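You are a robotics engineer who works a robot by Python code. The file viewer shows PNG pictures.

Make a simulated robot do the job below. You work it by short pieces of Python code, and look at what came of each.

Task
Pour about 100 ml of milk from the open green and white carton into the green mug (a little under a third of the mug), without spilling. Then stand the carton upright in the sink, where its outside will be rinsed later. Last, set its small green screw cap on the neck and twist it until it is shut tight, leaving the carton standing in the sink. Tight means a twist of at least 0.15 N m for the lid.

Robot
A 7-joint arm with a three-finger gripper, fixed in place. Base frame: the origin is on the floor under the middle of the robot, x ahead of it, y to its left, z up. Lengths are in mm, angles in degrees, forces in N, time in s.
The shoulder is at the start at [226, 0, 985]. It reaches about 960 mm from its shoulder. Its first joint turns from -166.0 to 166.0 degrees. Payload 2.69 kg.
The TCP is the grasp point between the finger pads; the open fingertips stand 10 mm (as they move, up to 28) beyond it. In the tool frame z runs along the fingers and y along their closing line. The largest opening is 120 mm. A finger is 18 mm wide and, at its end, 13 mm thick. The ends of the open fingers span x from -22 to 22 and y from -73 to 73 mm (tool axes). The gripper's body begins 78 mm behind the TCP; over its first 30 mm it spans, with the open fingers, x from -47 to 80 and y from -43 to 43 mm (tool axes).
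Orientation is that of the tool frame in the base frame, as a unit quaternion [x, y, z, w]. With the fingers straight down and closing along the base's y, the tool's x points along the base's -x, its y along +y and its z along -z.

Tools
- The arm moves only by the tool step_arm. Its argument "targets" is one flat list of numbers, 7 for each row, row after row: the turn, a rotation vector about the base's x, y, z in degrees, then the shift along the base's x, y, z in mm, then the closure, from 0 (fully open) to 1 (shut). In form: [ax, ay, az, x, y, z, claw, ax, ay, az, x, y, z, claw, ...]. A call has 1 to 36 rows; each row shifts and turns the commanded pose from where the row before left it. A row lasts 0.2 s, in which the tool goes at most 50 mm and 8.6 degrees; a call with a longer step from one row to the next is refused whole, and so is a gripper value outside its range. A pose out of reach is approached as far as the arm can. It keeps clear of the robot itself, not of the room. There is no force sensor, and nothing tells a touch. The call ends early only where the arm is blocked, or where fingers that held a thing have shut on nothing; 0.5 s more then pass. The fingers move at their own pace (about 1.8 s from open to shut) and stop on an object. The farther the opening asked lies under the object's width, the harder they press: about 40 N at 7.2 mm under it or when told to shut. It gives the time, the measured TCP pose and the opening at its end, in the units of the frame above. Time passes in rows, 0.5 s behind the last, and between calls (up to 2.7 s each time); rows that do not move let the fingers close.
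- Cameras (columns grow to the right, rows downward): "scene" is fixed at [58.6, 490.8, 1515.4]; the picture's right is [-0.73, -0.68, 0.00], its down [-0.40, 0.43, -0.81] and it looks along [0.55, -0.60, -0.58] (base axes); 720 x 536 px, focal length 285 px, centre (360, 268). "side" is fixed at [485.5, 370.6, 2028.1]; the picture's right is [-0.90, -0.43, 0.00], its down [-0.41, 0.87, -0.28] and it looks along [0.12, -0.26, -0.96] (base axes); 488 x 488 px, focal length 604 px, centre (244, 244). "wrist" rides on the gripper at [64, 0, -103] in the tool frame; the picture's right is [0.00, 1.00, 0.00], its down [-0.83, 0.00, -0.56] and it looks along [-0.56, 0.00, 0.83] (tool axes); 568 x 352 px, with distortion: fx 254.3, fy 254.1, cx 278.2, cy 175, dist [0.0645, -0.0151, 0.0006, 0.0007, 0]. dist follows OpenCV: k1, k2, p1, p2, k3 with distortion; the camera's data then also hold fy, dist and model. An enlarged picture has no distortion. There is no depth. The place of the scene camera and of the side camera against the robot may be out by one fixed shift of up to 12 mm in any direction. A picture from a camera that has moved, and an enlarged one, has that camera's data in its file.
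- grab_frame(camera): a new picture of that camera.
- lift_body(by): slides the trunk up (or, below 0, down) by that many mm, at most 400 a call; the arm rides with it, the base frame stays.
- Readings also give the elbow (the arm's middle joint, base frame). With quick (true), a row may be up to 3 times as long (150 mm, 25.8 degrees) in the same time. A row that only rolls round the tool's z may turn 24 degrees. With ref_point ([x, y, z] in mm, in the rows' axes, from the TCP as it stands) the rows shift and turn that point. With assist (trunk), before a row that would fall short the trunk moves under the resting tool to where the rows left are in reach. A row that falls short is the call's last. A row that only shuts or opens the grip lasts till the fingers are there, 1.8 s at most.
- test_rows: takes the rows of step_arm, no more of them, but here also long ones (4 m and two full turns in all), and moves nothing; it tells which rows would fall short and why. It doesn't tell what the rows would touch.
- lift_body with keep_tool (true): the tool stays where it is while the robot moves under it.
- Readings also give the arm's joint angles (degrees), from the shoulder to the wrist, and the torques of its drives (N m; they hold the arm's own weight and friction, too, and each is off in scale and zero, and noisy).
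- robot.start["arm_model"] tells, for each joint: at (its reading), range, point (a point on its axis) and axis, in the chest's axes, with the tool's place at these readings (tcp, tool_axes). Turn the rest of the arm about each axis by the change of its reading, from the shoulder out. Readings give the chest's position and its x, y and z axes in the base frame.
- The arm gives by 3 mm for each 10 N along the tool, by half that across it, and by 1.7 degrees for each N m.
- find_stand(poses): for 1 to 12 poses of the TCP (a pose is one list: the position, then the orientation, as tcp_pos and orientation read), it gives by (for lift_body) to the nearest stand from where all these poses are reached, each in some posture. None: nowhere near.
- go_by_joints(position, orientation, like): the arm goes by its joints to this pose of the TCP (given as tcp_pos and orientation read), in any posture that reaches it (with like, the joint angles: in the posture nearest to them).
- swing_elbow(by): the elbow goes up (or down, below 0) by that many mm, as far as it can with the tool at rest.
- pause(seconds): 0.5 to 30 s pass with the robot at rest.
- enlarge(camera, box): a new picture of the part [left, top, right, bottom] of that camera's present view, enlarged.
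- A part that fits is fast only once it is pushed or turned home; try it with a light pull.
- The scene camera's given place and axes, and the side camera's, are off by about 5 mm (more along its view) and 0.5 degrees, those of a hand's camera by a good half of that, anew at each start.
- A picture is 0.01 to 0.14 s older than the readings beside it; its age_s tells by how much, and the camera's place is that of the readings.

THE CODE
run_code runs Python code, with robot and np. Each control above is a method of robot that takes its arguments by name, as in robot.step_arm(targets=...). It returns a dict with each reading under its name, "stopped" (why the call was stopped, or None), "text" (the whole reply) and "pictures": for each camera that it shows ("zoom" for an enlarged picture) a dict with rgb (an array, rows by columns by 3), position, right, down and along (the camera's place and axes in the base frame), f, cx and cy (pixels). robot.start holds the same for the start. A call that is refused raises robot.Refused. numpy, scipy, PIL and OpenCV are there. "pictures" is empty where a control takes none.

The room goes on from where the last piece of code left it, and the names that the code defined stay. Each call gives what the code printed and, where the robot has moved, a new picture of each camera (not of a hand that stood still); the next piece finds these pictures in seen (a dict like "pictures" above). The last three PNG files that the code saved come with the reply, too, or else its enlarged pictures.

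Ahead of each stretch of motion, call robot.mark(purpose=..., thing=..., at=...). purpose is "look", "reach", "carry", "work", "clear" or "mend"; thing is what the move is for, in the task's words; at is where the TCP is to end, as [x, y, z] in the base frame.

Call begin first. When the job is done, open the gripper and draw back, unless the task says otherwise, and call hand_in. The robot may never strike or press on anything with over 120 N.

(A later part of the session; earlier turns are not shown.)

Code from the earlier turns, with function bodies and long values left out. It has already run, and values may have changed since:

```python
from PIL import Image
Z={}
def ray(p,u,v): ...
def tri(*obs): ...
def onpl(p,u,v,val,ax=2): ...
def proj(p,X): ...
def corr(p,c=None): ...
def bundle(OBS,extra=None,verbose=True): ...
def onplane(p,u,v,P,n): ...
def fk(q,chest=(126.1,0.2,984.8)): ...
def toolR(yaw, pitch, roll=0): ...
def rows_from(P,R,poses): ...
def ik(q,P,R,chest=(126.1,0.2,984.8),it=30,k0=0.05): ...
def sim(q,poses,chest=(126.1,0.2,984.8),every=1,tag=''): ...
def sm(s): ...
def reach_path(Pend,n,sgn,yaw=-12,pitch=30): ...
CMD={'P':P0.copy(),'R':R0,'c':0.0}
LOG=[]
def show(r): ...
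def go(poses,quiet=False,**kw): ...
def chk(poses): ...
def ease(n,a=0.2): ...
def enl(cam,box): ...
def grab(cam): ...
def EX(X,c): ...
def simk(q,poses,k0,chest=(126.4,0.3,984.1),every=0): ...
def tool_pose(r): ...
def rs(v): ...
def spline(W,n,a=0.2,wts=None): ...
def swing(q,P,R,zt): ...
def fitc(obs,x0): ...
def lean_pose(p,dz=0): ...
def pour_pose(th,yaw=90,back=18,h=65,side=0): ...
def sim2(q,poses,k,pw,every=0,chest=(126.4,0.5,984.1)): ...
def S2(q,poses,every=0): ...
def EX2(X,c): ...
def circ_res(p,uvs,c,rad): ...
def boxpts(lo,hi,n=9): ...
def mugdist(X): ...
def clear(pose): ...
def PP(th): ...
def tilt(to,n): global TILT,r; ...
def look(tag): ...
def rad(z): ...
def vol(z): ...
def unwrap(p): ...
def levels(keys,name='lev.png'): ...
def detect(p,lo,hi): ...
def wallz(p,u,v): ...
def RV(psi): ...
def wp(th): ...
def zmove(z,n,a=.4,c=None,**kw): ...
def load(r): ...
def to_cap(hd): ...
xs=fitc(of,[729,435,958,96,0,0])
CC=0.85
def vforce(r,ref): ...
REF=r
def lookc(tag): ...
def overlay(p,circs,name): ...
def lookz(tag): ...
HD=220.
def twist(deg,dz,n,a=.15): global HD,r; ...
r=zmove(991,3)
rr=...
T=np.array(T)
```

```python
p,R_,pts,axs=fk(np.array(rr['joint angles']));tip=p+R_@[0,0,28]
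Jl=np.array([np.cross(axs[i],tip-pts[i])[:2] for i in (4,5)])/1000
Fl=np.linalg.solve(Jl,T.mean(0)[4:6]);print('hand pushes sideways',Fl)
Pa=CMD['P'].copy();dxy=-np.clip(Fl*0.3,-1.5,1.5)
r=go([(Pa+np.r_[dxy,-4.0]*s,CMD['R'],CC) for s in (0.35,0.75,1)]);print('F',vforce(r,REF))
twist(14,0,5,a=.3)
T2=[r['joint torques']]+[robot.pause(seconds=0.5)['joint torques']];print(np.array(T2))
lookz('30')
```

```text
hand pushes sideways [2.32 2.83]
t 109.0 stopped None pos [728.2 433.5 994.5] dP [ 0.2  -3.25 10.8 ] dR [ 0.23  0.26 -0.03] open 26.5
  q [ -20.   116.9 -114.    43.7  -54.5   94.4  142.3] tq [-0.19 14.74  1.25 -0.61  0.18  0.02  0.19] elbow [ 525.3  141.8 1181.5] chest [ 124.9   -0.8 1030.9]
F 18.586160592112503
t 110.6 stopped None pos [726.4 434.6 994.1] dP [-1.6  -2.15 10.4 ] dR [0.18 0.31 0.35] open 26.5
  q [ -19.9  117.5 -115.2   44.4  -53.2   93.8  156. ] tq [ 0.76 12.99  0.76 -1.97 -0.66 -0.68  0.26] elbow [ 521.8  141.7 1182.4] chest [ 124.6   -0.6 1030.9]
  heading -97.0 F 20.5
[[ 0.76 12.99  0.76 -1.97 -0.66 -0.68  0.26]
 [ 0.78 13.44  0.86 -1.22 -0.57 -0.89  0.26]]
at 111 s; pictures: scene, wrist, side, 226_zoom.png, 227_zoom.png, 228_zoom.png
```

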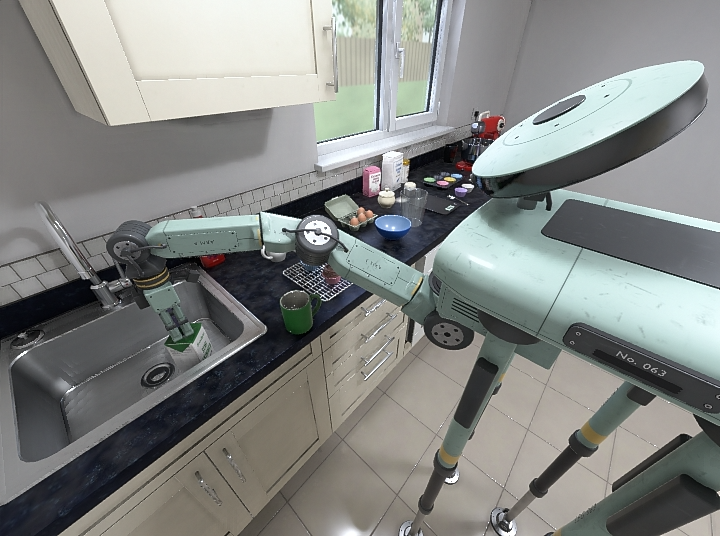

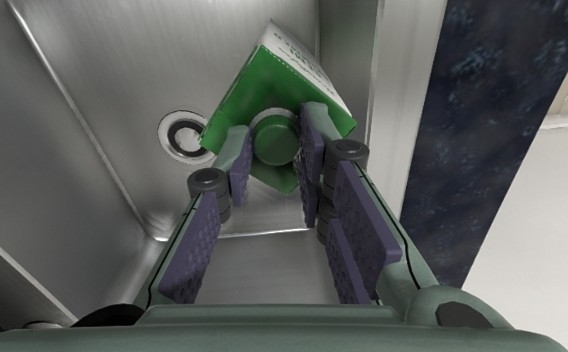

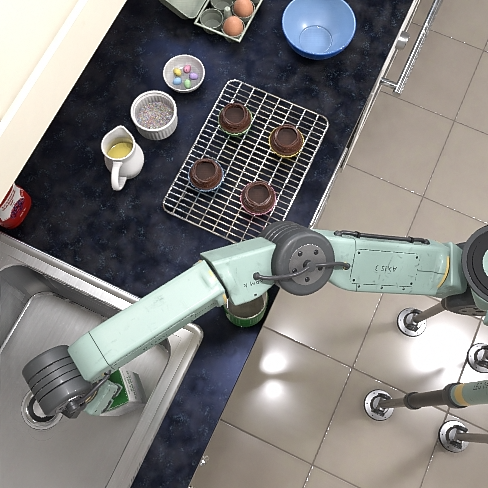

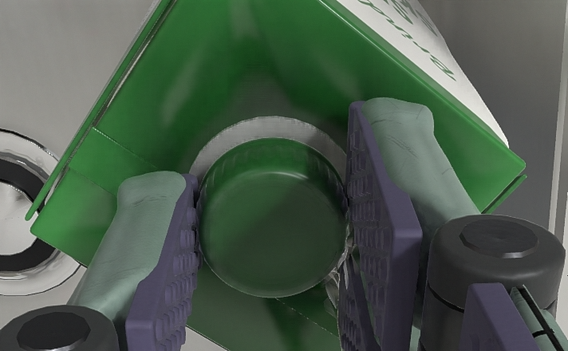

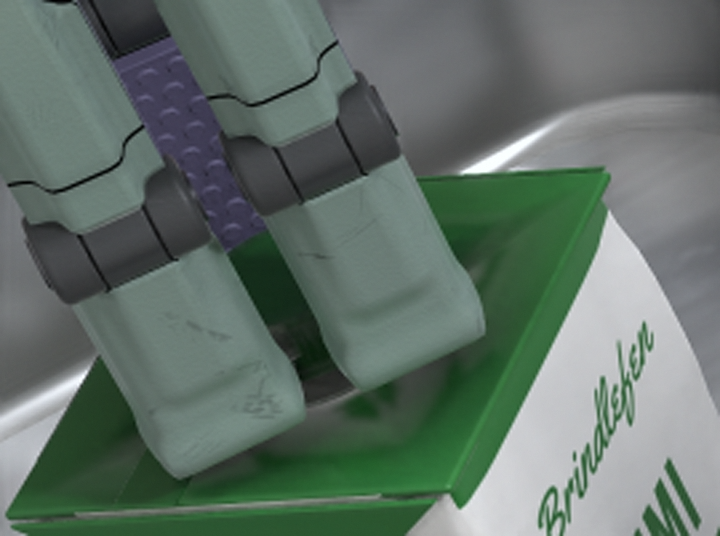

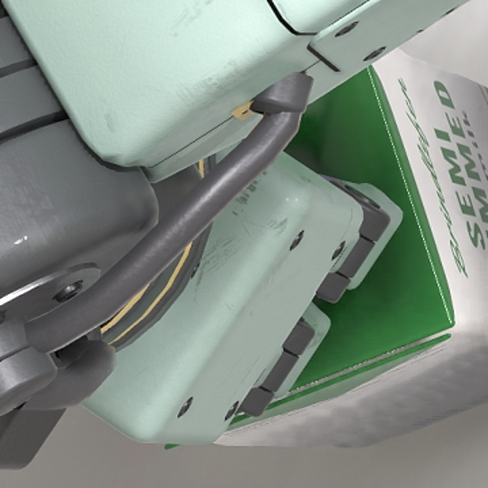

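```python
def relyaw(p,a,b):
    w=corr(p);A=onpl(w,*a,xs[2]);B=onpl(w,*b,xs[2]);e=B-A
    return np.degrees(np.arctan2(e[1],e[0])-np.arctan2(w['right'][1],w['right'][0]))%360
print('carton diagonal vs hand',relyaw(Z['wz29'],(23,213),(526,186)),relyaw(Z['wz30'],(29,229),(528,165)))
ims=[]
for k in ('wz27','wz28','wz29','wz30'):
    g=Z[k]['rgb'][125:215,190:360].astype(float)
    ims.append(np.array(Image.fromarray(np.clip((g[...,1]-25)*4,0,255).astype(np.uint8)).resize((680,270),Image.BICUBIC)))
Image.fromarray(np.vstack(ims)).save('a.png')
```

```text
carton diagonal vs hand 3.2832026061434845 7.8075330156470955
at 111 s; pictures: a.png
```

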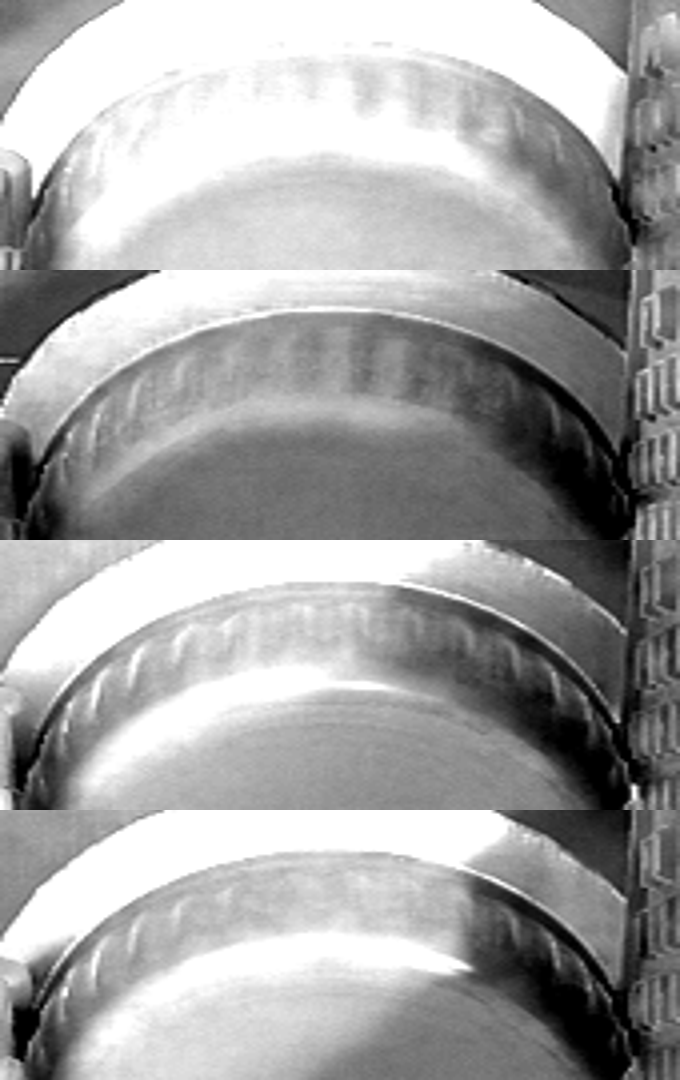

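```python
p,R_,pts,axs=fk(np.array(r['joint angles']));tip=p+R_@[0,0,28]
Jl=np.array([np.cross(axs[i],tip-pts[i])[:2] for i in (4,5)])/1000
Fl=np.linalg.solve(Jl,np.mean(T2,0)[4:6]);print('hand pushes sideways',Fl)
Pa=CMD['P'].copy();dd=np.r_[-np.clip(Fl*0.35,-1.6,1.6),-5.5]
pp=[(Pa+dd*s,CMD['R'],CC) for s in (0.35,0.75,1)]+[(Pa+dd,toolR(HD-11*s,90),CC) for s in ease(5,.3)]
r=go(pp);HD-=11;print('F',vforce(r,REF))
T3=[r['joint torques']]+[robot.pause(seconds=0.5)['joint torques']];print(np.array(T3))
lookz('31')
```

```text
hand pushes sideways [3.53 1.37]
t 113.0 stopped None pos [726.  433.1 993. ] dP [-0.77 -3.17 14.8 ] dR [ 0.39 -0.14  0.59] open 26.4
  q [ -19.6  118.1 -116.1   45.5  -52.3   92.8  166.8] tq [ 0.56  6.78 -0.01  2.31  0.31  0.37  0.47] elbow [ 522.5  140.4 1188.8] chest [ 124.2   -0.8 1031. ]
F 30.768137664567746
[[ 0.56  6.78 -0.01  2.31  0.31  0.37  0.47]
 [-0.21  6.63 -0.17  1.91  0.28  0.35  0.4 ]]
at 114 s; pictures: scene, wrist, side, 232_zoom.png, 233_zoom.png, 234_zoom.png
```

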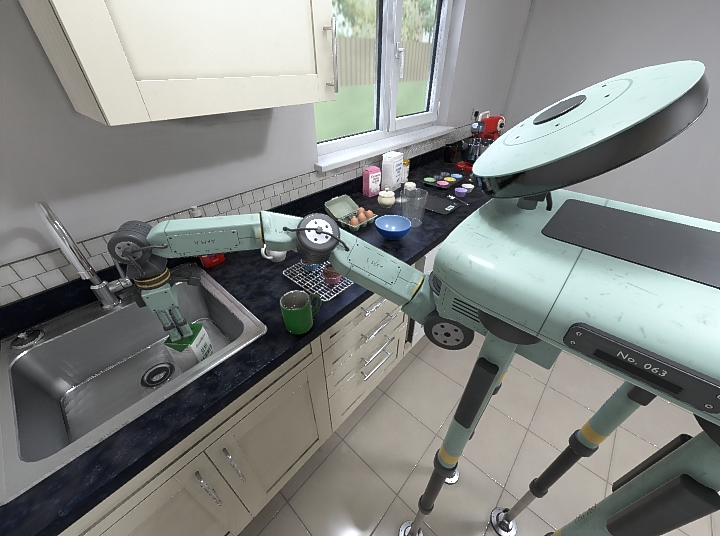

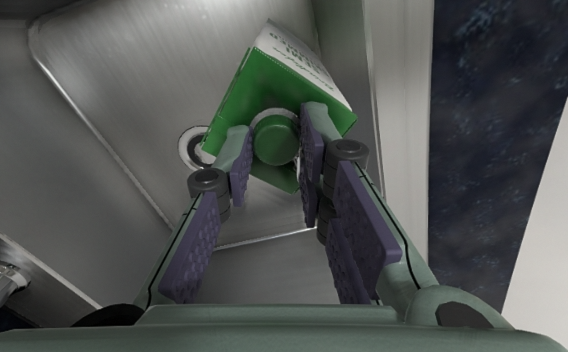

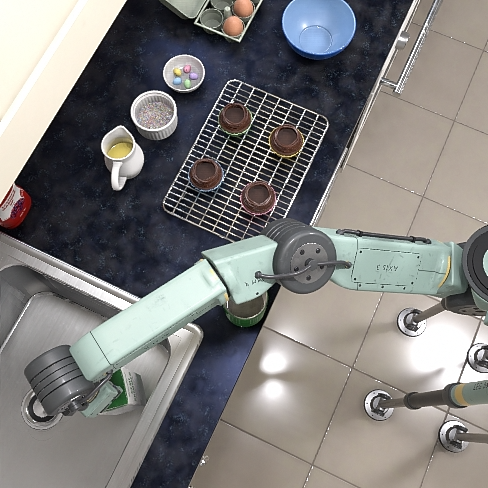

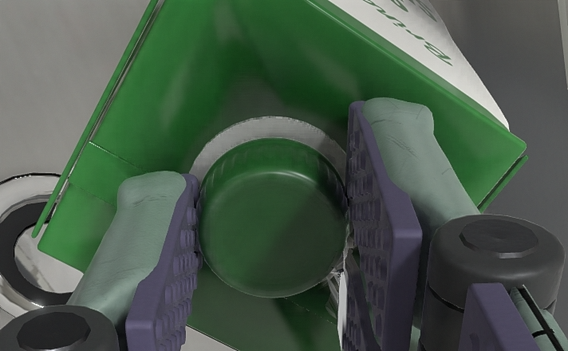

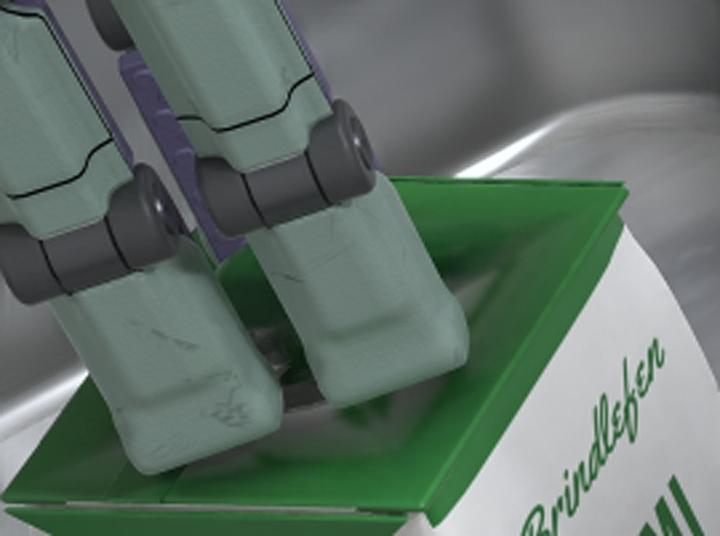

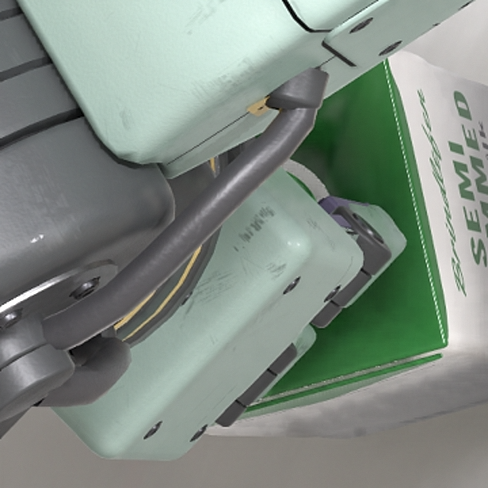

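```python
Pa=CMD['P'].copy();Ra=CMD['R'];Pb=np.array([726,435.2,993.])
robot.mark(purpose='clear',thing='green screw cap',at=[640,330,1120])
W=[[*Pb,.5],[722,431,1020,.4],[695,398,1070,.2],[640,330,1120,0]]
pp=[(Pa+(Pb-Pa)*s,Ra,CC) for s in (.3,.75,1)]+[(Pb,Ra,.5)]+[(w_[:3],Ra,float(np.clip(w_[3],0,1))) for w_ in spline(W,10,a=.35,wts=[1,1,1,0])]
chk(pp)
r=go(pp)
Z['f1']=enl('scene',[155,310,225,362]);Z['f2']=enl('side',[195,235,300,340]);Z['f3']=enl('scene',[180,200,420,380])
```

```text
rows 14 max turn 0.00 max shift 30.5
would fall short: row 10, 11, 12, 13 (row 10: joint 2, 7 at its end (1 is at the shoulder); short by 30.0 mm and 0.0 degrees; another posture of the arm reaches the last pose; with assist the robot looks for a place from which the rows are in reach)
t 116.8 stopped None pos [ 694.6  393.4 1073.3] dP [ 54.6  63.4 -46.7] dR [-0.2   0.28 -0.07] open 105.2
  q [ -10.9  123.8 -102.4   54.   -55.5  100.8  172.6] tq [-0.23 23.7   4.59 -6.62  0.11  0.15 -0.11] elbow [ 516.7   89.2 1222.9] chest [ 125.6    0.4 1030.4]
at 117 s; pictures: scene, wrist, side, 238_zoom.png, 239_zoom.png, 240_zoom.png
```

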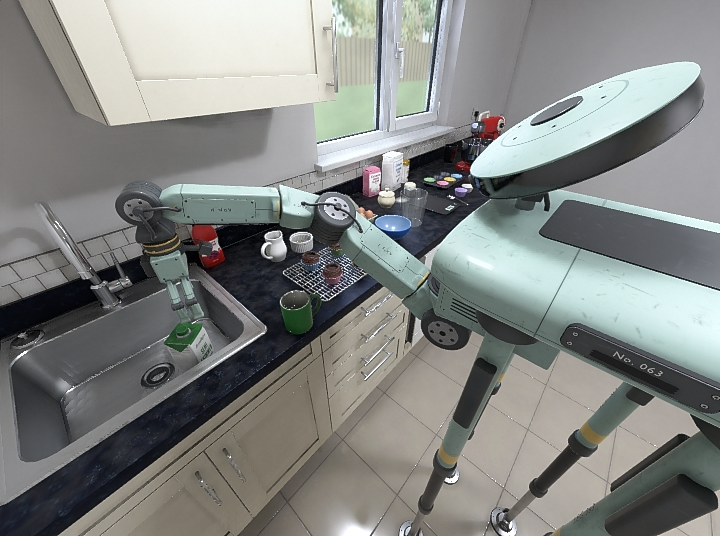

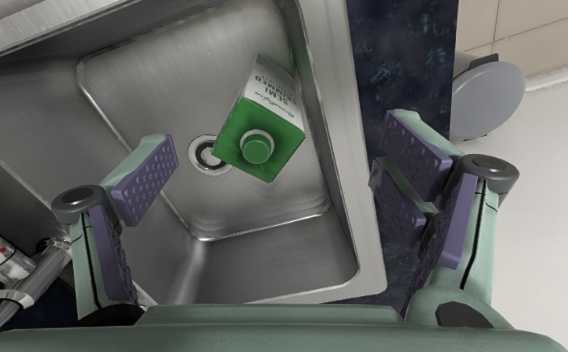

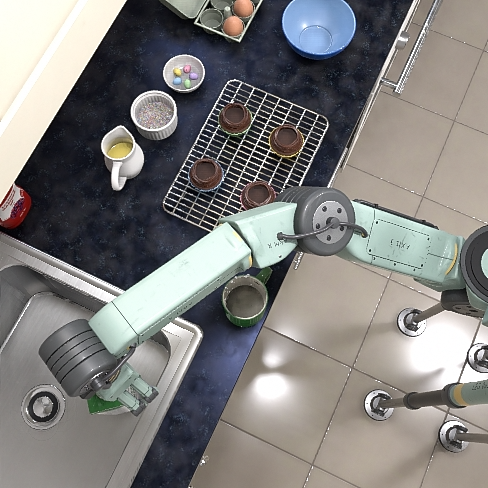

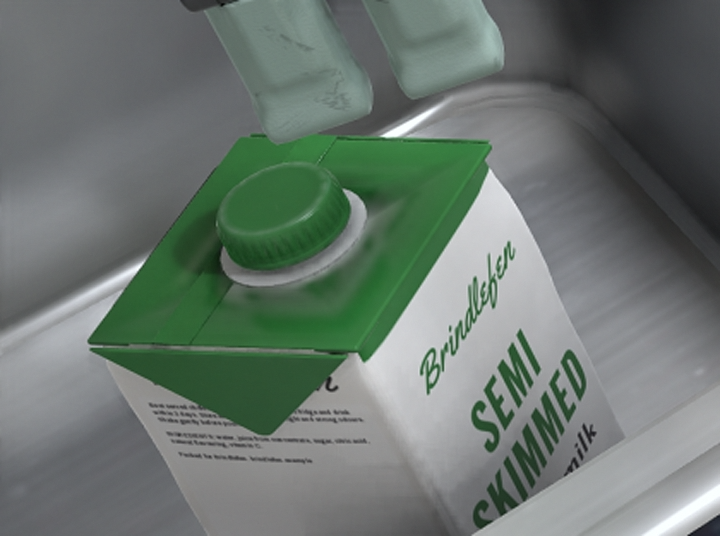

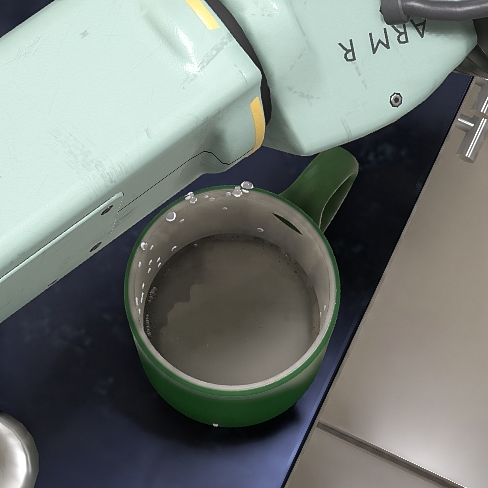

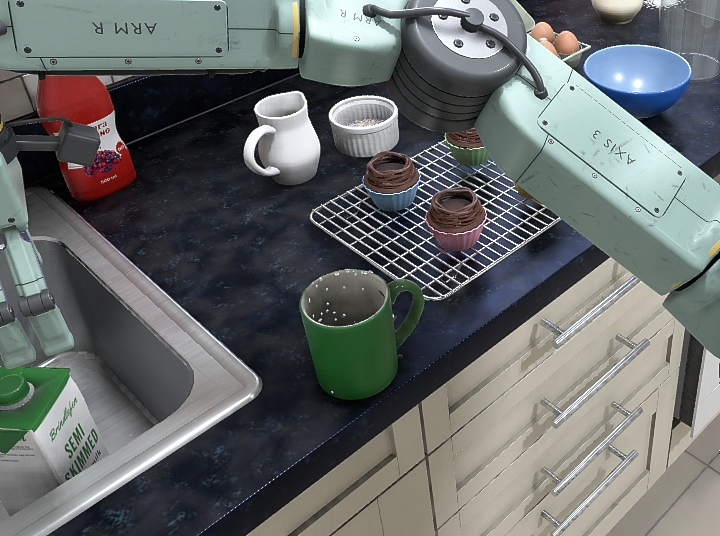

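```python
wv=grab('wrist')
xf=fitc([(Z['f1'],'fl',372,353,2),(Z['f1'],'fr',493,144,2),(Z['f1'],'bl',88,343,2),(Z['f1'],'br',243,137,2)],[724,433,958,38,0,0])
print('cap top',tri((corr(Z['f1']),276,199),(corr(wv),256.5,151)))
print('milk ml',detect(Z['f2'],50,150),detect(Z['m19'],50,150))
```

```text
fit [723.4  429.58 958.39  41.43  -1.63  -0.38] res [-1.66 -0.36  1.98  0.35  1.6   0.25 -1.91 -0.23]
cap top (array([725.93, 430.88, 972.67]), array([1.18, 1.18]))
milk ml (97.25037586841835, 0.02823936620607815) (97.25037586841835, 0.030823327032214964)
at 117 s; pictures: none, as the robot has not moved
```

```python
xf=fitc([(Z['f1'],'fl',372,353,3),(Z['f1'],'fr',493,144,3),(Z['f1'],'bl',88,343,3),(Z['f1'],'br',243,137,3),
         (wv,'fl',306,135,.7),(wv,'fr',243,96,.7),(wv,'bl',269,183,.7),(wv,'br',212,152,.7),(wv,'Fr',259.5,54.5,.7)],[724,433,958,40,0,0])
Z['f4']=enl('wrist',[150,45,380,188])
```

```text
fit [725.81 430.81 957.76  40.25  -0.37   0.48] res [-5.95 -0.83 -1.02  0.58 -1.91 -0.61 -1.94  0.2   0.86 -4.57 -0.07 -3.95  1.34 -1.88 -0.91  0.02 -0.07 -0.44]
at 117 s; pictures: 243_zoom.png
```

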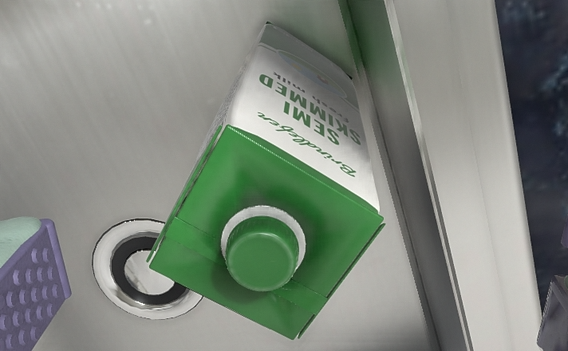

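Request:
hand_in()

```text
Handed in.
```

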